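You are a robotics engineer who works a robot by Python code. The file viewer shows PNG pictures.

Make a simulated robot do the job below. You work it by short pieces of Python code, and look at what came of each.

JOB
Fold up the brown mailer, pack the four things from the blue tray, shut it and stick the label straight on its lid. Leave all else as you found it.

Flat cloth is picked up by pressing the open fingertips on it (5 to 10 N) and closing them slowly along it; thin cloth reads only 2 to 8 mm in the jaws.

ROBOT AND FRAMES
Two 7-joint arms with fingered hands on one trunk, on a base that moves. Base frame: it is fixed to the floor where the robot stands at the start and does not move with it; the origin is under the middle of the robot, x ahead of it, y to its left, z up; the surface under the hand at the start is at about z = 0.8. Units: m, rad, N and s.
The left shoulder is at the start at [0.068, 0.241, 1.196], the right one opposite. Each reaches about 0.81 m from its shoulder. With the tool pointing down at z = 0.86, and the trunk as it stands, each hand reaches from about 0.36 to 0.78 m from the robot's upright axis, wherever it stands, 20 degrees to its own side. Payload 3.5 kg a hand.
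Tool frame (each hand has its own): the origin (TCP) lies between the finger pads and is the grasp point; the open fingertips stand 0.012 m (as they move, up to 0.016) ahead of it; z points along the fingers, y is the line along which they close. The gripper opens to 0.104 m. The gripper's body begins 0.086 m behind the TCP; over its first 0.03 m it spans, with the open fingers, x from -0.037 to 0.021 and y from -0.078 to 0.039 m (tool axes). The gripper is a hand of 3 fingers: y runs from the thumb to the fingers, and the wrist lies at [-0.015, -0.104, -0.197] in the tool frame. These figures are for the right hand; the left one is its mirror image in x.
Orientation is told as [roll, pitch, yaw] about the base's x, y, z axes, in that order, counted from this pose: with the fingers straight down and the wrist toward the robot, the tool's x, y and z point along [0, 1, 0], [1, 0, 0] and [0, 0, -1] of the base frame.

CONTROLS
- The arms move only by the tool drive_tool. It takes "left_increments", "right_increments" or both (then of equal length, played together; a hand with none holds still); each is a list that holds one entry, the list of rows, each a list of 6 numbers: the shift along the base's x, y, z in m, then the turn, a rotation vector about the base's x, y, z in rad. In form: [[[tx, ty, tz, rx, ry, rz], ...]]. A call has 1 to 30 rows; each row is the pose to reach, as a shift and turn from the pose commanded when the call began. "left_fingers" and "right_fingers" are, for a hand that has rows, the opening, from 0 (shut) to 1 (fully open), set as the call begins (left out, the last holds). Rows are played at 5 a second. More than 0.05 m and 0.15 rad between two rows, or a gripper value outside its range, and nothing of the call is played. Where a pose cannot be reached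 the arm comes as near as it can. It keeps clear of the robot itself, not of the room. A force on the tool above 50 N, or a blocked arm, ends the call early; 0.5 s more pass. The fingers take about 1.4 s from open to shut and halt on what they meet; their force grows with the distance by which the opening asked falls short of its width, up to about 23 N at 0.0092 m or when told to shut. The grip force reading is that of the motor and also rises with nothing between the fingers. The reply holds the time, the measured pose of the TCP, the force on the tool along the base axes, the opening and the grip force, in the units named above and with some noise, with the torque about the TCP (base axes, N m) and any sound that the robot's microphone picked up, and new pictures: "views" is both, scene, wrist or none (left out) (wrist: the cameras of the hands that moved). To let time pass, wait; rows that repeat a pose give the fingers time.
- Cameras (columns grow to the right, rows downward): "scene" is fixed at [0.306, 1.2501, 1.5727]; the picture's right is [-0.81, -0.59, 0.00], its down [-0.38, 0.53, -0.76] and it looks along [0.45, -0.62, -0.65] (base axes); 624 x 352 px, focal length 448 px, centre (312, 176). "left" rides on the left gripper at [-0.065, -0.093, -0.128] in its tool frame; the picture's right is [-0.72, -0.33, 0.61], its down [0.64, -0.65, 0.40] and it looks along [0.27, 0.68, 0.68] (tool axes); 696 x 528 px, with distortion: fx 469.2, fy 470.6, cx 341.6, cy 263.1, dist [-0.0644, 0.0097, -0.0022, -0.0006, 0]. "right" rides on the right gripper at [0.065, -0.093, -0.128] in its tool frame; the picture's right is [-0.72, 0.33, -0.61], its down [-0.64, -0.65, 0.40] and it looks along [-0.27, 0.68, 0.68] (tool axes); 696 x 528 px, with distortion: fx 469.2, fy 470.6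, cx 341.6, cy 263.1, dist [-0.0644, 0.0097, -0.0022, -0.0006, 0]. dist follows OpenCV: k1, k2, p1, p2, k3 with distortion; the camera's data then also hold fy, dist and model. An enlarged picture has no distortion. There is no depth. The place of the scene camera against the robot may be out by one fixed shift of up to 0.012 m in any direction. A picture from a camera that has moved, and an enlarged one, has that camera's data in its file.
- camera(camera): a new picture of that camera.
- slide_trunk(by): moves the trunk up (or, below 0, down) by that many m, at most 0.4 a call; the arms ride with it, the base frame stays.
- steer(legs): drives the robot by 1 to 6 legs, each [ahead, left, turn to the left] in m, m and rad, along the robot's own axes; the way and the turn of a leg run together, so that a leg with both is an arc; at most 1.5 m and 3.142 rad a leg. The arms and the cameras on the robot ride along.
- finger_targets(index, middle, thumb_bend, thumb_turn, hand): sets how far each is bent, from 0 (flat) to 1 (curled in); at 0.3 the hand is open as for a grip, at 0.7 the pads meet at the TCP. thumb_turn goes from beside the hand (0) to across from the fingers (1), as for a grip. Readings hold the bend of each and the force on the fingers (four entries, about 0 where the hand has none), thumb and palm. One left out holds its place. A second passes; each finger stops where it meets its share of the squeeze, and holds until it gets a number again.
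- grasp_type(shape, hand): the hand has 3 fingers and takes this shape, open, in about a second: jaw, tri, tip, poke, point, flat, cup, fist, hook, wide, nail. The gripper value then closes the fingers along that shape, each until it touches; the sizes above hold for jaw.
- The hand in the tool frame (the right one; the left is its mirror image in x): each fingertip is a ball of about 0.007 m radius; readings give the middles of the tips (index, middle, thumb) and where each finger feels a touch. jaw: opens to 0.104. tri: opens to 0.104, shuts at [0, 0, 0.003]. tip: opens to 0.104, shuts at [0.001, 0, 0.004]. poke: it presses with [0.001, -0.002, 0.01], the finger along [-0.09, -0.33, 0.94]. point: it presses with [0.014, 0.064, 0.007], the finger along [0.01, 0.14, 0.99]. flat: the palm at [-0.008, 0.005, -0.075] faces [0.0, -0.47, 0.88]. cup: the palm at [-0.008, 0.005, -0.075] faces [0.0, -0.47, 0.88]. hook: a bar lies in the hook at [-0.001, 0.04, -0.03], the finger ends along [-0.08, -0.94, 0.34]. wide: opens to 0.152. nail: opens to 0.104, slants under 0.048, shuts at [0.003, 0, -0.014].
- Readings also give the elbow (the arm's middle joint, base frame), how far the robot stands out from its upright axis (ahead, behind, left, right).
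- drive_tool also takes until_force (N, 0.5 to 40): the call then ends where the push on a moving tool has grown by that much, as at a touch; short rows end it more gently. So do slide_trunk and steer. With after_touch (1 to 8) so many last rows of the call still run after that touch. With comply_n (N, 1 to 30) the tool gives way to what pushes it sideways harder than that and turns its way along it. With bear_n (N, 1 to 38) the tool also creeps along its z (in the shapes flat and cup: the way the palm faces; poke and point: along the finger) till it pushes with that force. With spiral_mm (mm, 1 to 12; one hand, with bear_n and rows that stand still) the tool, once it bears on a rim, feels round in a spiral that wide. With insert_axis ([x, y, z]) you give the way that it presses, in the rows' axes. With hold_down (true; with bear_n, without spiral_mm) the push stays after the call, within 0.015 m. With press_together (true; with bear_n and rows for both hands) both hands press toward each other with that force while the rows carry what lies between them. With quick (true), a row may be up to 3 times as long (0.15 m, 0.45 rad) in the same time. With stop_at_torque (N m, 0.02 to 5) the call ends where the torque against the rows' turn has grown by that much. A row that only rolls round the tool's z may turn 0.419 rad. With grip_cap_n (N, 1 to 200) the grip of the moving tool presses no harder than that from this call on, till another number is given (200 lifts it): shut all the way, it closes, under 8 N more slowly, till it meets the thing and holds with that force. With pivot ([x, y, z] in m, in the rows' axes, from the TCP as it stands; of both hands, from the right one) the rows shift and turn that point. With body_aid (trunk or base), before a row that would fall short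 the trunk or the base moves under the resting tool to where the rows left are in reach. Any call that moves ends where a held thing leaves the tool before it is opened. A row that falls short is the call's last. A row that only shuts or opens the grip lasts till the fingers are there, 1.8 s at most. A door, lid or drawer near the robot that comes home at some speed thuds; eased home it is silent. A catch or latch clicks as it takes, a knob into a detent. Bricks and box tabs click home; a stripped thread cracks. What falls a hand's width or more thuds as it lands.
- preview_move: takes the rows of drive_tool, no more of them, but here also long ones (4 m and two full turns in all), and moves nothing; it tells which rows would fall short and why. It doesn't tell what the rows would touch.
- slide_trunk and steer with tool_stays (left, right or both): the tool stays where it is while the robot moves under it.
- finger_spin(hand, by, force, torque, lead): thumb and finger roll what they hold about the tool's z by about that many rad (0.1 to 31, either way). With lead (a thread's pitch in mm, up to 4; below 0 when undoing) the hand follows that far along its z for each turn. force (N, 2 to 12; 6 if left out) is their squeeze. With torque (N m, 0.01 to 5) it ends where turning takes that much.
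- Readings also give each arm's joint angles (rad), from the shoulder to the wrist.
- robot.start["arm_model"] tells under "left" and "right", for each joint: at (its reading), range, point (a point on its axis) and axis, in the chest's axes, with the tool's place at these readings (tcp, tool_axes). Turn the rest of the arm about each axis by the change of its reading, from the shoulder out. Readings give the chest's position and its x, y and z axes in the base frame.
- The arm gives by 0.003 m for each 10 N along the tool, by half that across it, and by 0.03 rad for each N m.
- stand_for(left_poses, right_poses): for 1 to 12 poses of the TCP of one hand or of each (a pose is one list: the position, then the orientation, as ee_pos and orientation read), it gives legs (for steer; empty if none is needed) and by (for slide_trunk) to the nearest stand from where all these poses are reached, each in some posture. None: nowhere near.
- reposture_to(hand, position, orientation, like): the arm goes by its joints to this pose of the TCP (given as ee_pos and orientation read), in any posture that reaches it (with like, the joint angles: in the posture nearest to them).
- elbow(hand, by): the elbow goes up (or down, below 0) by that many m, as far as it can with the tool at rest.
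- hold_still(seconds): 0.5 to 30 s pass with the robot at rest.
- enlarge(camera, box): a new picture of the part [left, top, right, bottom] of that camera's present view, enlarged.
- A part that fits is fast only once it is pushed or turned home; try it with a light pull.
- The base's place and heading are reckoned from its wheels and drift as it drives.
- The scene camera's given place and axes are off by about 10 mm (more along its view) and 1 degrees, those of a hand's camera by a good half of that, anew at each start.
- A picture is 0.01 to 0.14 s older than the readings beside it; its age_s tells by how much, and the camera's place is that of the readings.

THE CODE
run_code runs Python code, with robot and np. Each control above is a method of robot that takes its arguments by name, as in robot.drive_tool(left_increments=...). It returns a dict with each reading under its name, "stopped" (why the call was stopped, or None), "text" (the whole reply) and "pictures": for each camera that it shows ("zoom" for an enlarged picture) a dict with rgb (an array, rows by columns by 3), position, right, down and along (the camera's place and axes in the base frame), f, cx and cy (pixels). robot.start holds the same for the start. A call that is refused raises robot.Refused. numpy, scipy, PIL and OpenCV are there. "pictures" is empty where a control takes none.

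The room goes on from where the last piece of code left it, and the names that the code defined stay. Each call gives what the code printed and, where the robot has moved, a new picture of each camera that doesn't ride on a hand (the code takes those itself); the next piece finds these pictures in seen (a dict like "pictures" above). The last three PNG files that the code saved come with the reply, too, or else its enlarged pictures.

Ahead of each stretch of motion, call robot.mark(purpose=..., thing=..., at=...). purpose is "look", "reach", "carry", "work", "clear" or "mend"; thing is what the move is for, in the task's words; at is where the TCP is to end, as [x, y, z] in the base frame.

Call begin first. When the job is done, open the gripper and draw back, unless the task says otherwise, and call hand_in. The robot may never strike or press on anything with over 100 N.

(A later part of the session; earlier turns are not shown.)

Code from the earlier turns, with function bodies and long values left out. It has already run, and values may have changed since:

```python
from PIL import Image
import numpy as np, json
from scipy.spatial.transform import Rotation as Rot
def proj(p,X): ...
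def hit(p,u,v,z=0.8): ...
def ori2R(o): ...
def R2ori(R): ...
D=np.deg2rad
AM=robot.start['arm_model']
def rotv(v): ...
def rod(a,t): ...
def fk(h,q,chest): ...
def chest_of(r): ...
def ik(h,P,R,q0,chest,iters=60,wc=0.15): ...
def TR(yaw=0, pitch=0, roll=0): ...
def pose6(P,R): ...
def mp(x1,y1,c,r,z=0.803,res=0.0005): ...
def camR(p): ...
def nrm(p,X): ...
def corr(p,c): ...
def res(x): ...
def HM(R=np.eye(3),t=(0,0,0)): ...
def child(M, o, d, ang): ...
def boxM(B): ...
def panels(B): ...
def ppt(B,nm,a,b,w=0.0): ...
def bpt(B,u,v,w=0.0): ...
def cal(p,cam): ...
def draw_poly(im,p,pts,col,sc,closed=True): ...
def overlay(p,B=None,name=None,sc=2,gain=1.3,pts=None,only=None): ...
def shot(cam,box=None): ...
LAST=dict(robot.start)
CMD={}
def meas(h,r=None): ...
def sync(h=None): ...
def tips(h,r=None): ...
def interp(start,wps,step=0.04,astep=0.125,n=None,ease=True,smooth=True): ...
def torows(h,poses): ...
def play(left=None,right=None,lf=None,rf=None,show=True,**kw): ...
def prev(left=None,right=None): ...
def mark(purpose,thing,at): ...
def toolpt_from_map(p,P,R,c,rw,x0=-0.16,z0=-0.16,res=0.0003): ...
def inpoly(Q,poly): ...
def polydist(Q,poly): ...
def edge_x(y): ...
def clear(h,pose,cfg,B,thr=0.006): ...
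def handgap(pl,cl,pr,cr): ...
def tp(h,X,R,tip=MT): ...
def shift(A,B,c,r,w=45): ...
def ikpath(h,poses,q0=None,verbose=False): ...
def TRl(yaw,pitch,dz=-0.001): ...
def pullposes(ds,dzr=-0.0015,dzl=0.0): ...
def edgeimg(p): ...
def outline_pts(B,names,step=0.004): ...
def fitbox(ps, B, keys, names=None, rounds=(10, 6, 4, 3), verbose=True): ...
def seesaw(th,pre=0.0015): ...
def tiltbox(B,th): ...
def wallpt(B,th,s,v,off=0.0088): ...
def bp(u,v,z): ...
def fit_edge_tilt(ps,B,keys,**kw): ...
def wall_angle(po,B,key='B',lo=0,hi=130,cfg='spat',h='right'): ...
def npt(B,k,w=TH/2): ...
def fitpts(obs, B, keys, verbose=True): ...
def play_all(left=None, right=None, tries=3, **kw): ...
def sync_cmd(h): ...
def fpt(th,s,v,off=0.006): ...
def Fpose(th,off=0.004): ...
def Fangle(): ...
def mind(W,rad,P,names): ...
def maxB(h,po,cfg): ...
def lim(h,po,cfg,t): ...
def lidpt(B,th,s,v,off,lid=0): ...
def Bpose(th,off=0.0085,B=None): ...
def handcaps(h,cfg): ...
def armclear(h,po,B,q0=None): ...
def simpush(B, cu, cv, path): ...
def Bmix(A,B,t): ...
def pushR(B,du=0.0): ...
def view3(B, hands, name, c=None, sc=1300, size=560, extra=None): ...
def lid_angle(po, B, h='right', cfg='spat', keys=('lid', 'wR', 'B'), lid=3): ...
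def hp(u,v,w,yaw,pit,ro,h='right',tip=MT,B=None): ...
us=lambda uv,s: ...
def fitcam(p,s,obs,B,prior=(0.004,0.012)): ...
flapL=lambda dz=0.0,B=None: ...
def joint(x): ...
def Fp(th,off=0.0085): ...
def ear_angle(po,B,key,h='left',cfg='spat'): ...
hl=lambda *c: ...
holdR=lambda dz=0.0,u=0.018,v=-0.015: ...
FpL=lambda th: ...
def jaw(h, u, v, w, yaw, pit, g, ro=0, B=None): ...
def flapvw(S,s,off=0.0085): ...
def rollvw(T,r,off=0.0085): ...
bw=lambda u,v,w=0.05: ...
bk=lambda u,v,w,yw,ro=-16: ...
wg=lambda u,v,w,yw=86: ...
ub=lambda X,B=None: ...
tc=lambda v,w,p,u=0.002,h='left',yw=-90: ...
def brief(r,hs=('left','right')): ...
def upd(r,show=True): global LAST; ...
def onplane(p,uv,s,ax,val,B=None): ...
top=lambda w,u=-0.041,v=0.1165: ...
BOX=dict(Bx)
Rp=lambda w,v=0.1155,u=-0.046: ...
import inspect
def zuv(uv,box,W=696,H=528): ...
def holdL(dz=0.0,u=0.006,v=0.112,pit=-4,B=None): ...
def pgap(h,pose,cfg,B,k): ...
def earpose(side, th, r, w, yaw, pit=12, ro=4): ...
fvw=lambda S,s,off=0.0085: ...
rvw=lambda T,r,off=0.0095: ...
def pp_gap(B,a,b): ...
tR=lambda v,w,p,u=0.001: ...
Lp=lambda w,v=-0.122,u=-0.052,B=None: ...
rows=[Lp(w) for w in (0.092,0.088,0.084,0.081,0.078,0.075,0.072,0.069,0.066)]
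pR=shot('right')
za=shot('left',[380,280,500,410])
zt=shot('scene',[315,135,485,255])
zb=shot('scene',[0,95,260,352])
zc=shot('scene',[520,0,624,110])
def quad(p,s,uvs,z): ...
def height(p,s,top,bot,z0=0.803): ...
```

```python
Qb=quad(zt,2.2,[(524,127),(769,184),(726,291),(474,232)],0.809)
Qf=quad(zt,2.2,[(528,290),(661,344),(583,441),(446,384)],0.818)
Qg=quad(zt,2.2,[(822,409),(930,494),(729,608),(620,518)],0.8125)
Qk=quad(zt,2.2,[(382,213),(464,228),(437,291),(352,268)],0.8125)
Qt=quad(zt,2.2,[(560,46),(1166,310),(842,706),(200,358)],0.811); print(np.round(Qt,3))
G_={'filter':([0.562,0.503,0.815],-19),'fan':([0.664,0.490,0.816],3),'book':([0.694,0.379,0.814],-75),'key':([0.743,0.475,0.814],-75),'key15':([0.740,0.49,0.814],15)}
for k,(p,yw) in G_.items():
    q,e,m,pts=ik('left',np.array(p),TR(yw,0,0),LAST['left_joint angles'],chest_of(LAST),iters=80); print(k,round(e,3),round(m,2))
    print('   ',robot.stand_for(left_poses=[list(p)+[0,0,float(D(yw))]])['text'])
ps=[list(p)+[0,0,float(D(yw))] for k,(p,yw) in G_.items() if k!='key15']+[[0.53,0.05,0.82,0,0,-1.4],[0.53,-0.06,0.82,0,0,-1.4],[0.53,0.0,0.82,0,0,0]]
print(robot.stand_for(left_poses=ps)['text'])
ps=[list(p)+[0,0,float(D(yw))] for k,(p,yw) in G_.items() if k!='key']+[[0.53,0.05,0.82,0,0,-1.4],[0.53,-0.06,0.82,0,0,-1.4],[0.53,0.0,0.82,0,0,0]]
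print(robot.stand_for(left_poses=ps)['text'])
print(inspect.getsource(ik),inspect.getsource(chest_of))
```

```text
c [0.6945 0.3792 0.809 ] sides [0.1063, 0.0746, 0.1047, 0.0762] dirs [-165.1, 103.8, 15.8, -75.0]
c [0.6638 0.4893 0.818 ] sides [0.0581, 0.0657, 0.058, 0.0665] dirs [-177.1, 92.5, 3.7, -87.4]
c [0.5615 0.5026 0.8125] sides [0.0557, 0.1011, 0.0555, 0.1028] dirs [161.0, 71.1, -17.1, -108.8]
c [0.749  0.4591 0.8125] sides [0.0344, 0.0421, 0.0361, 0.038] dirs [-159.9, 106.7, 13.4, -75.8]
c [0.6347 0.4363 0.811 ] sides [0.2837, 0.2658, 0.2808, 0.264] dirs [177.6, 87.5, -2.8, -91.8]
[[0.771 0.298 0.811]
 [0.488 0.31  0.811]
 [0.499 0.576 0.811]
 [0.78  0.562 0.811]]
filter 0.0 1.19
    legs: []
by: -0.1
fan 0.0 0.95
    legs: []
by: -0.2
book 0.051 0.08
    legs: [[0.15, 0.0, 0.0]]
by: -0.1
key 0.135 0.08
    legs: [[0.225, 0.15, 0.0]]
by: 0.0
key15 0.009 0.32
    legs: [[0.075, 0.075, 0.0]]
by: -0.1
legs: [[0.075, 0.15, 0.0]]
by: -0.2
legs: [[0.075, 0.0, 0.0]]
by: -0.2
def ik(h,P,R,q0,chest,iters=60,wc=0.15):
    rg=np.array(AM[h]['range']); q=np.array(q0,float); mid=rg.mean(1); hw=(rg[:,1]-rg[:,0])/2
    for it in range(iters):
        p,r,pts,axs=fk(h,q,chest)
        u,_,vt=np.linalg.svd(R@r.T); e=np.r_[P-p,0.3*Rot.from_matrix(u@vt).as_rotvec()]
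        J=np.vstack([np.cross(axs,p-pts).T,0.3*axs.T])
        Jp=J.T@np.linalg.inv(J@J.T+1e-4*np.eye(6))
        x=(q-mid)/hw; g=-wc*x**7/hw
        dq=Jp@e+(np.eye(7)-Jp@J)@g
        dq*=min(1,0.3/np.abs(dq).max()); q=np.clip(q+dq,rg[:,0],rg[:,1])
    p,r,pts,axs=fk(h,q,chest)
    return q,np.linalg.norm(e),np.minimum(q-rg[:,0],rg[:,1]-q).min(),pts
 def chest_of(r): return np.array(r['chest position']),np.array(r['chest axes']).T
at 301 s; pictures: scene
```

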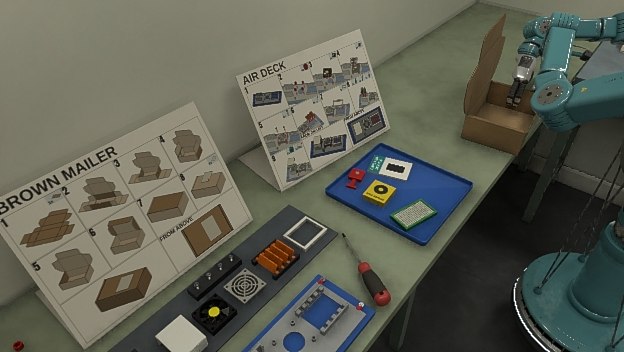

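```python
def chest_at(dx,dy,dh):
    c,A=chest_of(LAST); o=np.array([*LAST['robot x, y, heading'][:2],0]); Rz=Rot.from_euler('z',D(dh)).as_matrix()
    return o+[dx,dy,0]+Rz@(c-o),Rz@A
G_={'filter':([0.562,0.503,0.815],-19),'fan':([0.664,0.490,0.816],3),'book':([0.694,0.379,0.814],-75),'key':([0.745,0.468,0.814],-75),'key15':([0.742,0.487,0.814],15),'boxR':([0.53,-0.06,0.82],-85),'boxL':([0.53,0.05,0.82],-85),'box0':([0.53,0.06,0.82],0),'boxR0':([0.53,-0.06,0.82],-10)}
qs=[0.8,0.55,-0.8,1.5,1.4,-1.3,-1.0]
for st in [(0.10,0,0),(0.10,0.15,0),(0.10,0.25,0),(0.12,0.3,0),(0.10,0.15,-20),(0.10,0.25,-20),(0.08,0.2,-30),(0.10,0.25,-30),(0.05,0.25,-35)]:
    o=[]
    for k,(p,yw) in G_.items():
        q,e,m,pts=ik('left',np.array(p),TR(yw,0,0),qs,chest_at(*st),iters=80); o.append('%s %.3f/%.2f/e%.2f'%(k,e,m,q[3]))
    print(st,' | '.join(o))
print(AM['left']['range'])
```

```text
(0.1, 0, 0) filter 0.000/0.45/e1.59 | fan 0.000/1.02/e1.49 | book 0.000/0.60/e0.89 | key 0.052/0.42/e0.45 | key15 0.000/1.10/e1.22 | boxR 0.000/0.60/e1.92 | boxL 0.000/0.45/e2.06 | box0 0.000/0.21/e2.31 | boxR0 0.000/0.35/e2.05
(0.1, 0.15, 0) filter 0.000/0.45/e2.07 | fan 0.000/0.64/e1.87 | book 0.000/0.77/e1.33 | key 0.000/0.63/e0.70 | key15 0.000/0.83/e1.58 | boxR 0.000/0.34/e1.49 | boxL 0.000/0.65/e1.83 | box0 0.000/0.28/e1.91 | boxR0 0.000/0.10/e1.49
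(0.1, 0.25, 0) filter 0.000/0.27/e2.24 | fan 0.000/0.53/e1.98 | book 0.000/0.82/e1.43 | key 0.000/0.73/e1.01 | key15 0.000/0.67/e1.65 | boxR 0.007/0.00/e0.98 | boxL 0.000/0.37/e1.53 | box0 0.000/0.10/e1.51 | boxR0 0.161/0.00/e1.00
(0.12, 0.3, 0) filter 0.000/0.17/e2.35 | fan 0.000/0.45/e2.06 | book 0.000/0.85/e1.53 | key 0.000/0.78/e1.22 | key15 0.000/0.57/e1.74 | boxR 0.137/0.00/e0.80 | boxL 0.000/0.22/e1.39 | box0 0.034/0.00/e1.30 | boxR0 0.273/0.00/e0.87
(0.1, 0.15, -20) filter 0.000/0.37/e2.15 | fan 0.000/0.45/e2.06 | book 0.000/0.86/e1.65 | key 0.000/0.81/e1.17 | key15 0.000/0.67/e1.85 | boxR 0.000/0.65/e1.87 | boxL 0.000/0.35/e2.16 | box0 0.000/0.30/e2.18 | boxR0 0.000/0.24/e1.80
(0.1, 0.25, -20) filter 0.000/0.13/e2.39 | fan 0.000/0.29/e2.22 | book 0.000/0.73/e1.79 | key 0.000/0.94/e1.43 | key15 0.000/0.54/e1.97 | boxR 0.000/0.41/e1.48 | boxL 0.000/0.62/e1.90 | box0 0.000/0.20/e1.82 | boxR0 0.000/0.11/e1.32
(0.08, 0.2, -30) filter 0.000/0.28/e2.23 | fan 0.000/0.37/e2.14 | book 0.000/0.45/e1.74 | key 0.000/0.33/e1.31 | key15 0.000/0.58/e1.93 | boxR 0.000/0.69/e1.83 | boxL 0.000/0.36/e2.15 | box0 0.000/0.26/e2.12 | boxR0 0.000/0.22/e1.73
(0.1, 0.25, -30) filter 0.000/0.12/e2.39 | fan 0.000/0.23/e2.29 | book 0.000/0.62/e1.89 | key 0.000/0.33/e1.54 | key15 0.000/0.45/e2.07 | boxR 0.000/0.58/e1.68 | boxL 0.000/0.45/e2.07 | box0 0.000/0.21/e1.97 | boxR0 0.000/0.20/e1.51
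(0.05, 0.25, -35) filter 0.000/0.23/e2.28 | fan 0.000/0.36/e2.16 | book 0.000/0.50/e1.73 | key 0.000/0.23/e1.32 | key15 0.000/0.59/e1.92 | boxR 0.000/0.71/e1.67 | boxL 0.000/0.49/e2.03 | box0 0.000/0.23/e1.99 | boxR0 0.000/0.24/e1.56
[[-1.15192, 2.96706], [-0.40143, 2.56563], [-2.56563, 2.56563], [0.03491, 2.51327], [-2.86234, 2.86234], [-2.00713, 2.00713], [-3.00197, 3.00197]]
at 301 s; pictures: none, as the robot has not moved
```

```python
ps=shot('scene')
for uv,zz in [((514,290),0.08),((520,320),0.08),((530,265),0.08),((396,345),0.0),((530,220),0.0),((560,300),0.08)]: print(uv,np.round(hit(ps,*uv,zz),3))
sync_cmd('left'); sync('right')
PL,RL=CMD['left']; PR,RR=CMD['right']
wl=[(PL+[-0.004,0.003,0.026],RL),(PL+[-0.014,0.05,0.04],RL),(np.array([0.44,0.12,0.955]),TR(-62,-4,2)),(np.array([0.385,0.425,0.965]),TR(0,0,0))]
rl=interp(CMD['left'],wl,step=0.044)
wr=[(PR+[0,0.007,0.0],RR),(PR+[0,0.007,0.03],RR),(PR+[-0.004,0.002,0.085],TR(92,6,0)),(np.array([0.455,-0.23,1.07]),TR(85,22,0))]
rr=[CMD['right']]*1+interp(CMD['right'],wr,step=0.036)
print(len(rl),len(rr))
rr2=rr+[rr[-1]]*(len(rl)-len(rr))
print([handgap(a,0.0,b,0.3)[0] for a,b in zip(rl,rr2)]); print([clear('left',a,0.3,BOX,0.008) for a in rl],[clear('right',b,0.3,BOX,0.006) for b in rr])
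prev(left=rl,right=rr)
```

```text
(514, 290) [ 0.299 -0.071  0.08 ]
(520, 320) [0.239 0.049 0.08 ]
(530, 265) [ 0.286 -0.235  0.08 ]
(396, 345) [0.574 0.368 0.   ]
(530, 220) [ 0.367 -0.594  0.   ]
(560, 300) [ 0.142 -0.131  0.08 ]
17 11
[np.float64(0.012), np.float64(0.019), np.float64(0.025), np.float64(0.053), np.float64(0.089), np.float64(0.136), np.float64(0.19), np.float64(0.241), np.float64(0.298), np.float64(0.36), np.float64(0.411), np.float64(0.446), np.float64(0.481), np.float64(0.513), np.float64(0.53), np.float64(0.547), np.float64(0.556)]
[[], [], [], [], [], [], [], [], [], [], [], [], [], [], [], [], []] [['iR/index2- 4'], [], [], [], [], [], [], [], [], [], []]
every row is in reach
left fingertips at the last pose, as now bent (base frame): [[0.384, 0.42, 0.962], [0.387, 0.436, 0.962], [0.382, 0.428, 0.964]]
right fingertips at the last pose, as now bent (base frame): [[0.451, -0.211, 1.073], [0.467, -0.211, 1.075], [0.455, -0.231, 1.066]]
at 301 s; pictures: scene
```

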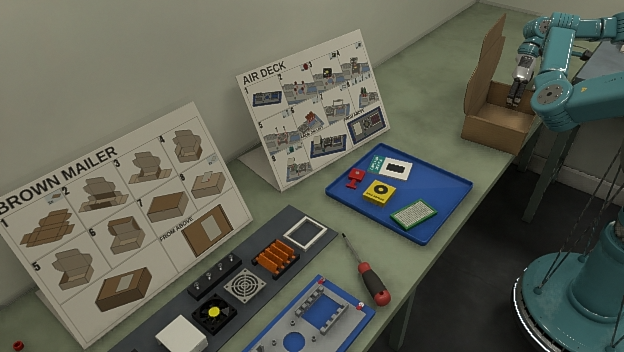

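```python
mark('clear','brown mailer',rl[-1][0])
r=play_all(left=rl,right=[CMD['right']]+rr,rf=0.4,grip_cap_n=200)
pR=shot('right'); pL=shot('left'); overlay(pR,None,'r.png',2); overlay(pL,None,'l.png',1.5)
```

```text
t 303.4 stopped: None []
  extra: ['left hand out of reach, approached as far as the arm can: row 11 (row 11: joint 4 at its end (1 is at the shoulder); short by 0.022 m and 0.087 rad)']
  left [0.4253, 0.2316, 0.96] [  1.7   2.8 -41.6] F [-0.3, -0.4, -0.1] T [0.01, 0.02, 0.02] w 0.0 g 23.8 ff [0.0, 0.1, 0.0, 0.1, 0.0, 0.0]
  right [0.4665, -0.2155, 1.0584] [ -0.3 -20.5  85.7] F [-0.5, -0.1, -0.3] T [0.01, 0.0, 0.03] w 0.0437 g 0.1 ff [0.0, 0.0, 0.0, 0.1, 0.0, 0.0]
at 303 s; pictures: scene, r.png, l.png
```

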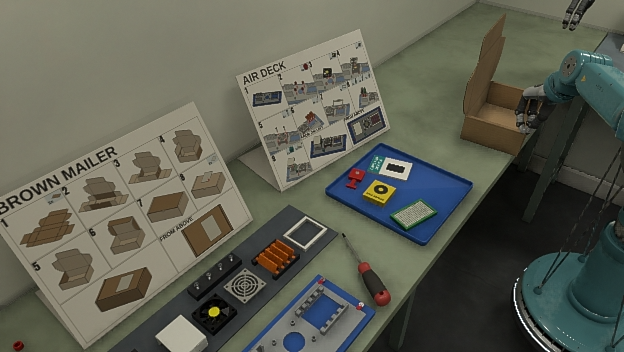

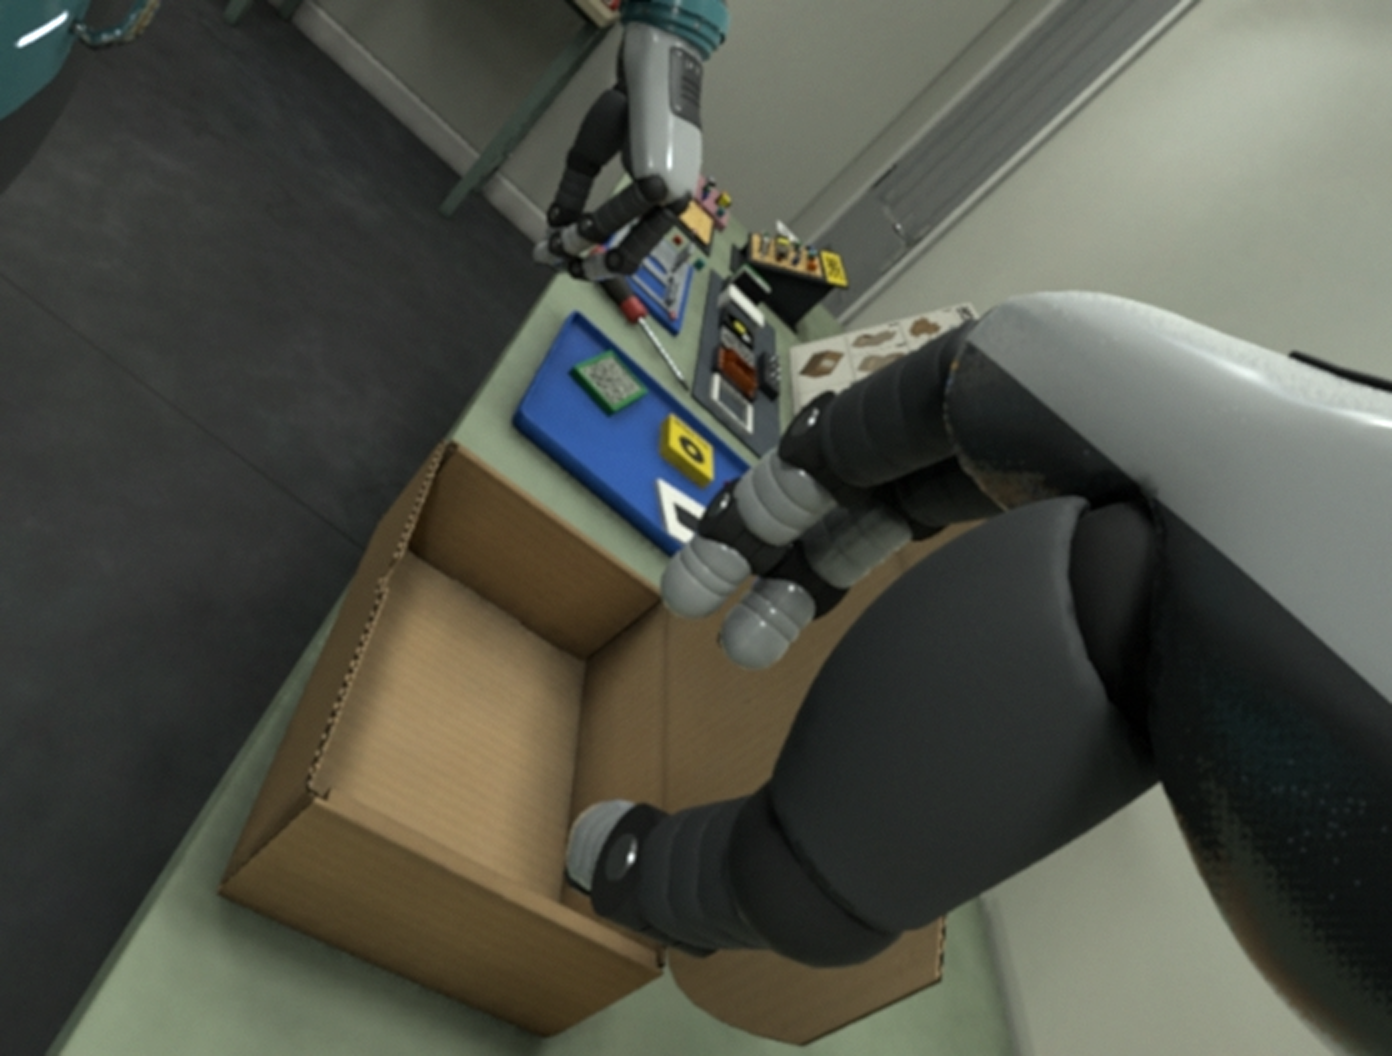

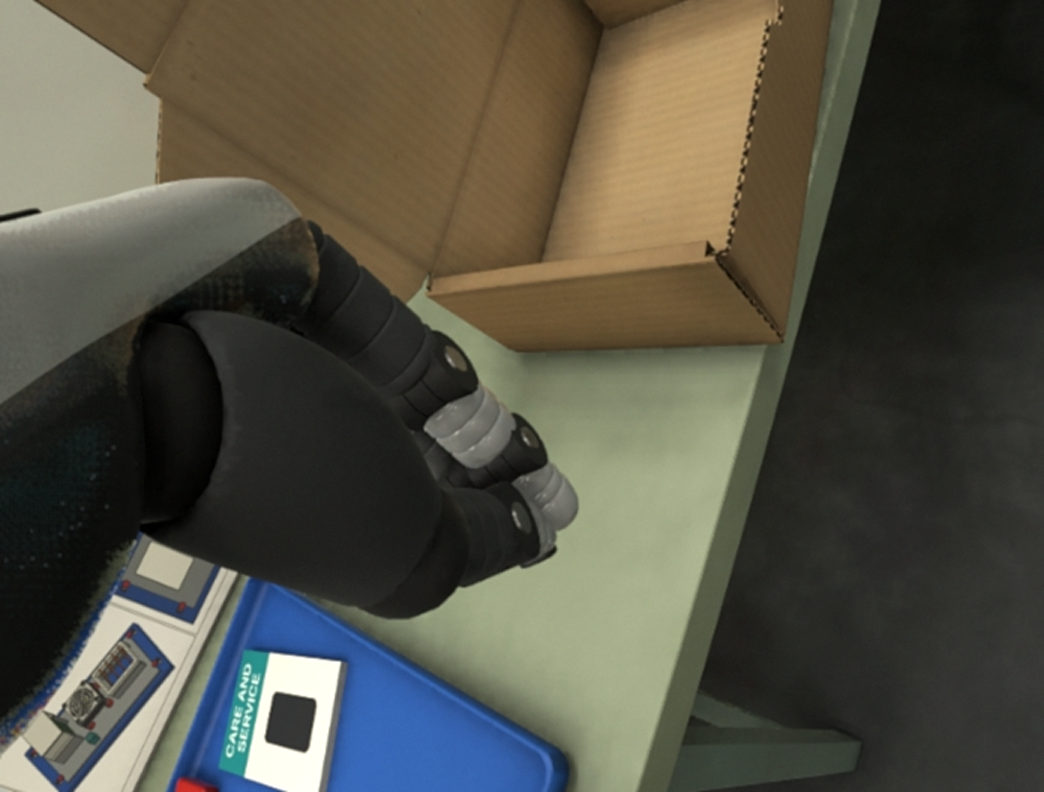

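```python
def play(left=None,right=None,lf=None,rf=None,show=True,**kw):
    n=max(len(left or []),len(right or [])); ps={}
    for h,p in (('left',left),('right',right)):
        if p: ps[h]=list(p)+[p[-1]]*(n-len(p))
    for i in range(0,n,30):
        a=dict(kw)
        for h,p in ps.items(): a[h+'_increments']=torows(h,p[i:i+30])
        if lf is not None: a['left_fingers']=float(lf)
        if rf is not None: a['right_fingers']=float(rf)
        r=upd(robot.drive_tool(**a),show)
        if 'out of reach' in r['text'] and not r['stopped']: r['stopped']='fell short'
        for h,p in ps.items():
            if r['stopped'] or 'bear_n' in kw or 'comply_n' in kw: sync(h)
            else: CMD[h]=p[i:i+30][-1]
        if r['stopped']: break
    return r
print(sync_cmd('left'),sync_cmd('right'))
za=shot('right',[330,70,450,170]); overlay(za,None,'a.png',2,gain=1.5)
zb=shot('right',[240,0,340,60]); overlay(zb,None,'b.png',1.5,gain=1.5)
zt2=shot('right',[245,145,385,290]); overlay(zt2,None,'c.png',2,gain=1.4)
```

```text
[-0.001  -0.0006 -0.0001] [-0.0021 -0.0004 -0.0005]
at 303 s; pictures: scene, a.png, b.png, c.png
```

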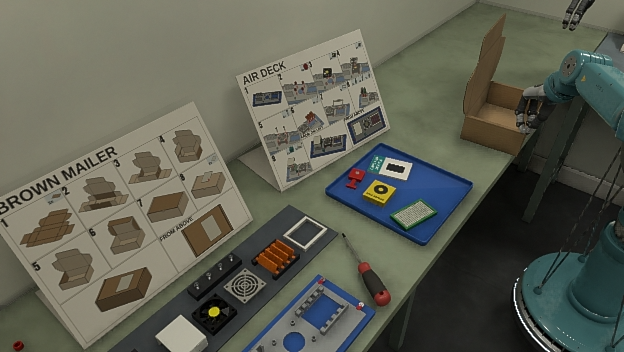

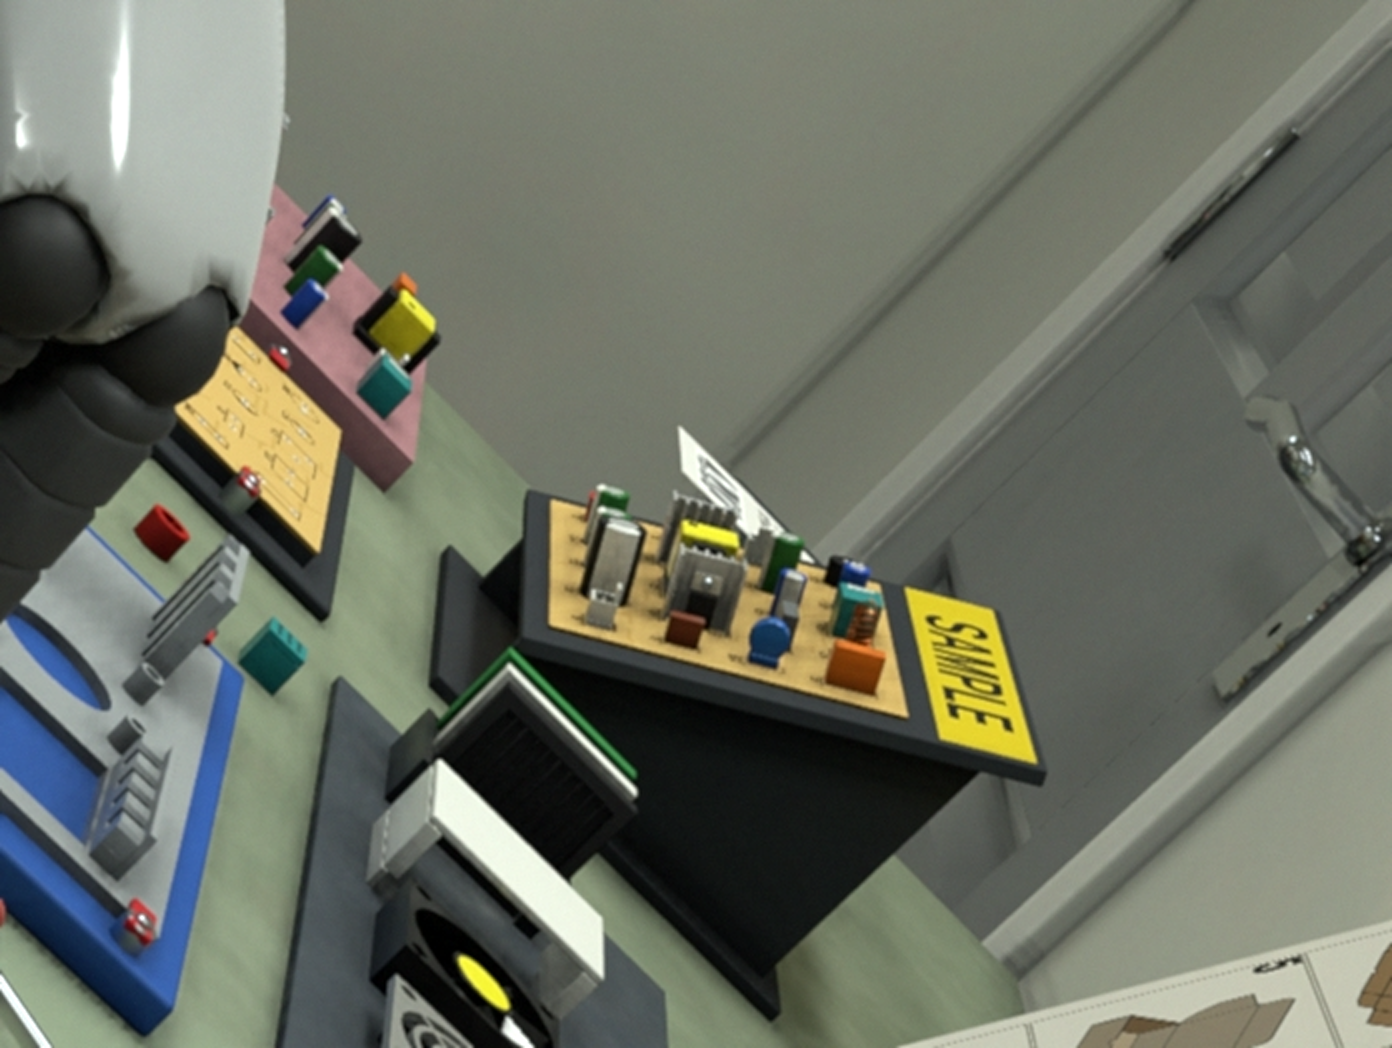

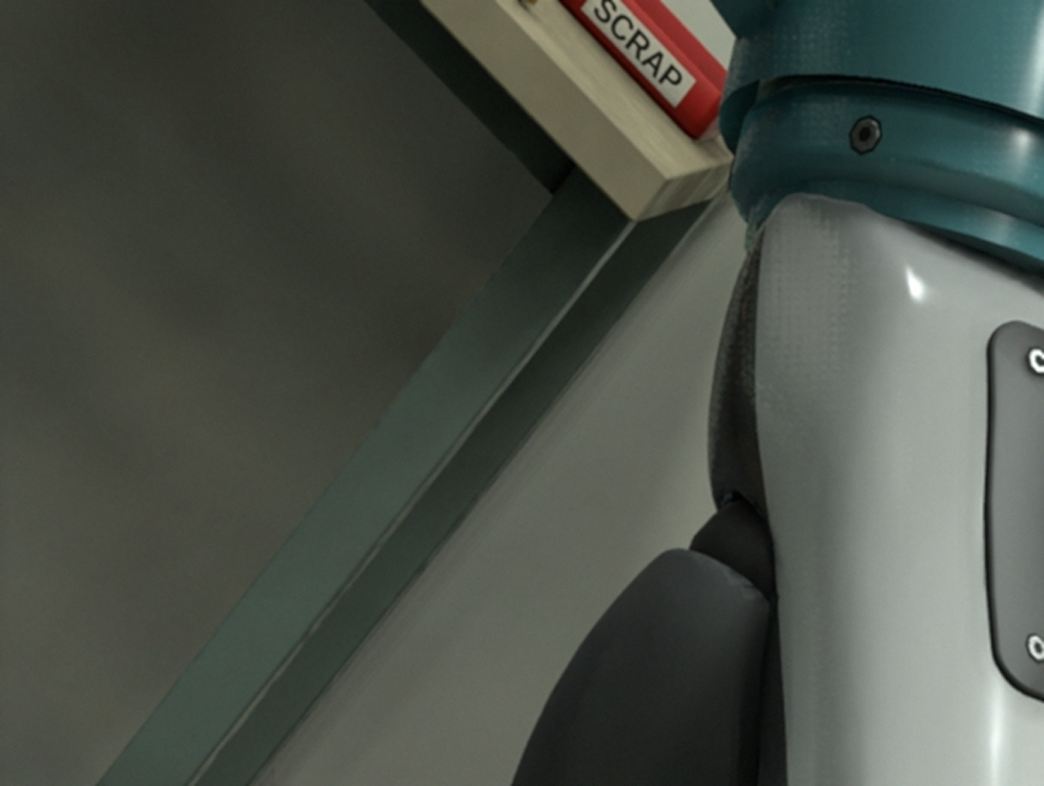

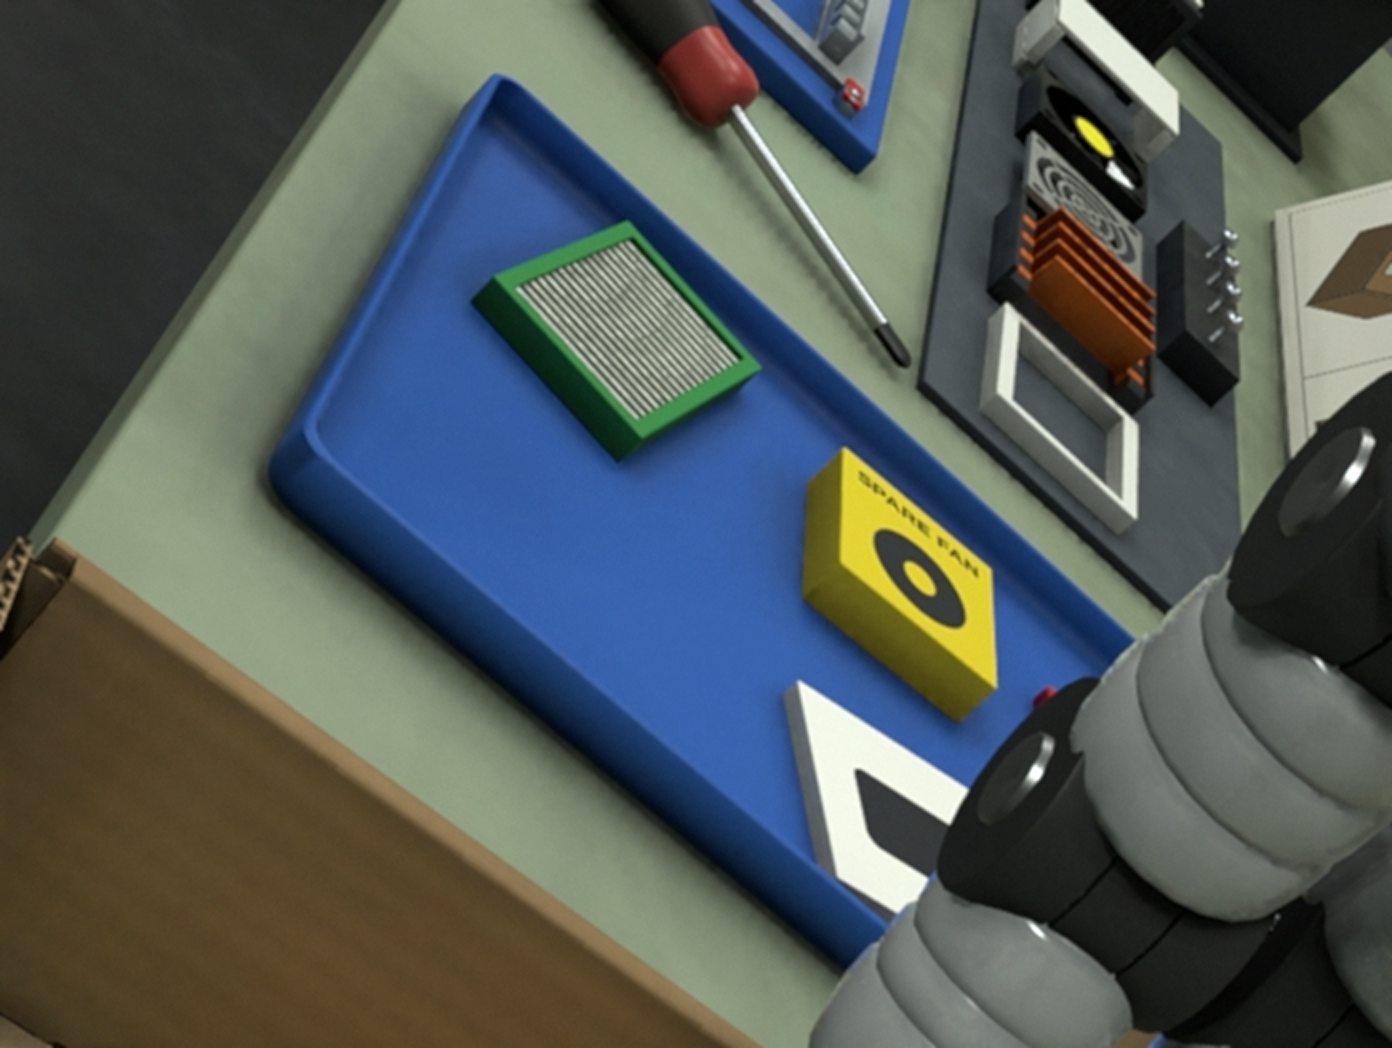

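```python
rl=interp(CMD['left'],[(np.array([0.465,0.32,0.955]),TR(-50,1,1)),(np.array([0.468,0.425,0.945]),TR(-55,0,0))],step=0.04)
rr=interp(CMD['right'],[(np.array([0.46,-0.215,1.10]),TR(108,32,0))],n=len(rl))
prev(left=rl,right=rr); print(ikpath('left',rl),ikpath('right',rr),[clear('right',b,0.4,BOX,0.02) for b in rr])
mark('reach','booklet',rl[-1][0])
r=play_all(left=rl,right=rr,lf=0.88)
pR=shot('right'); pL=shot('left'); overlay(pR,None,'r.png',2); overlay(pL,None,'l.png',1.5)
```

```text
every row is in reach
left fingertips at the last pose, as now bent (base frame): [[0.464, 0.421, 0.941], [0.478, 0.429, 0.941], [0.47, 0.427, 0.943]]
right fingertips at the last pose, as now bent (base frame): [[0.447, -0.192, 1.111], [0.463, -0.187, 1.111], [0.468, -0.237, 1.082]]
('err 0.0000 margin 0.09 elbow z 1.202', array([ 0.55,  1.71, -0.72,  1.74,  2.28, -0.91, -1.19])) ('err 0.0000 margin 0.43 elbow z 1.081', array([ 0.96,  0.9 , -0.47,  1.78,  2.33, -1.57, -1.  ])) [[], [], [], [], [], []]
t 305.1 stopped: None []
  left [0.4674, 0.4249, 0.9434] [ -0.2  -0.3 -54.7] F [0.6, 0.7, -0.2] T [0.05, 0.0, 0.02] w 0.0925 g 0.0 ff [0.0, 0.0, 0.1, 0.1, 0.0, 0.1]
  right [0.4612, -0.2157, 1.0996] [  0.4 -32.  107.9] F [-0.3, -0.3, -0.7] T [0.01, -0.02, 0.01] w 0.0437 g 0.0 ff [0.1, 0.1, 0.0, 0.0, 0.0, 0.1]
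at 305 s; pictures: scene, r.png, l.png
```

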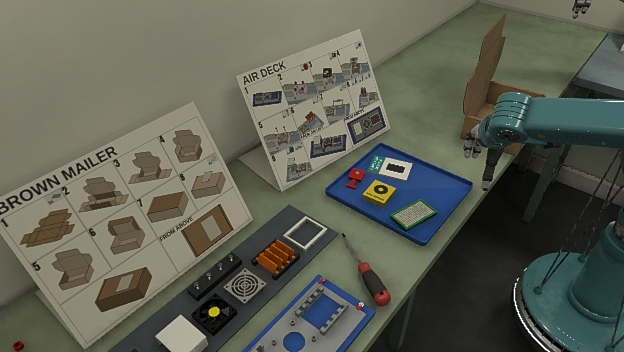

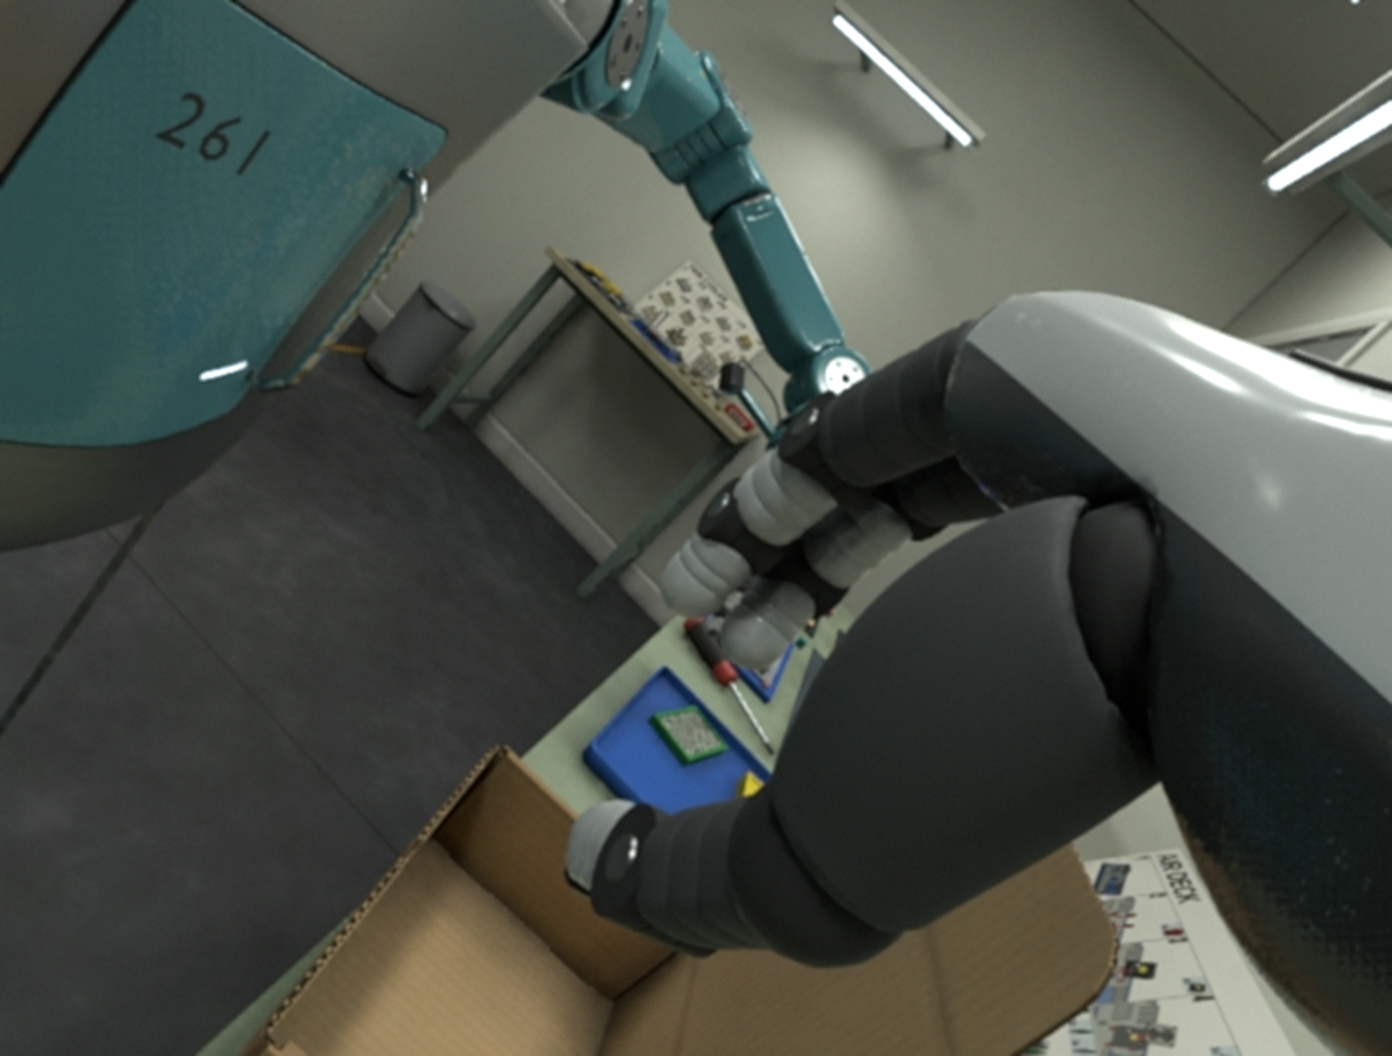

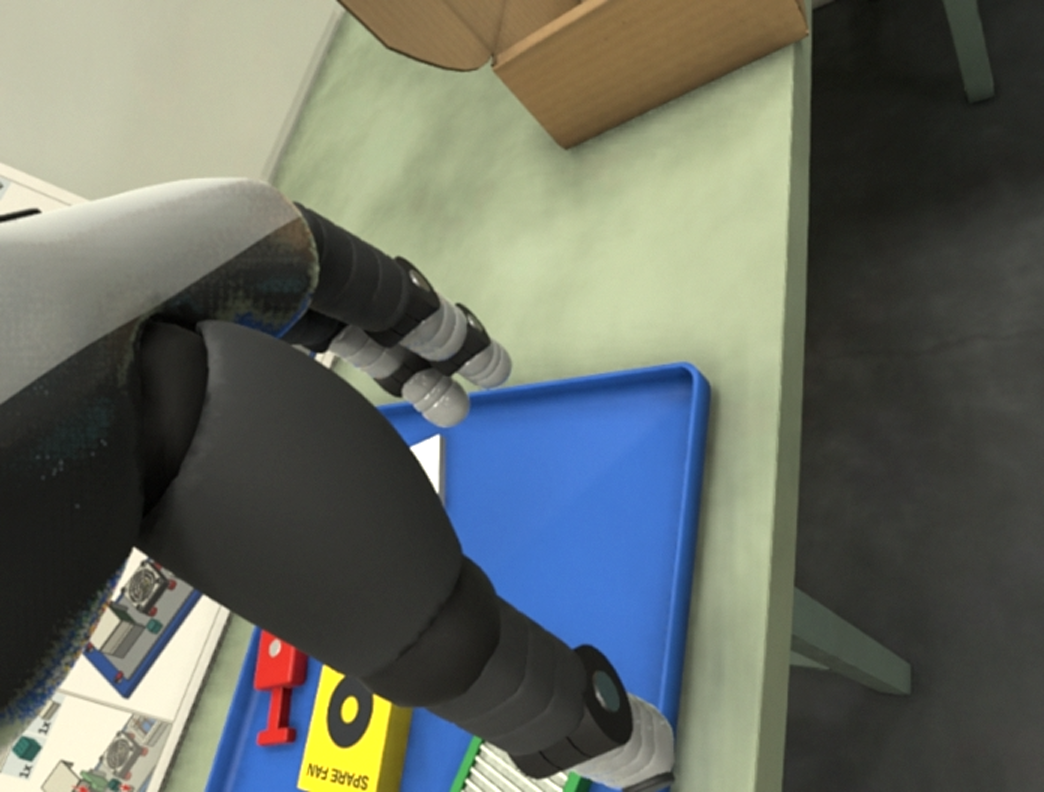

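```python
za=shot('right',[268,115,340,185]); zb=shot('right',[315,150,390,225])
def rot_up(p,sc=2,gain=1.5):
    im=overlay(p,None,None,sc,gain); up=np.array([0,0,1.0]); a=np.rad2deg(np.arctan2(up@p['right'],-(up@p['down'])))
    return Image.fromarray(im).rotate(a,expand=True,resample=Image.BICUBIC)
rot_up(za).save('a.png'); rot_up(zb).save('b.png')
zk=shot('left',[140,405,290,528]); overlay(zk,None,'c.png',1.6)
```

```text
at 305 s; pictures: a.png, b.png, c.png
```

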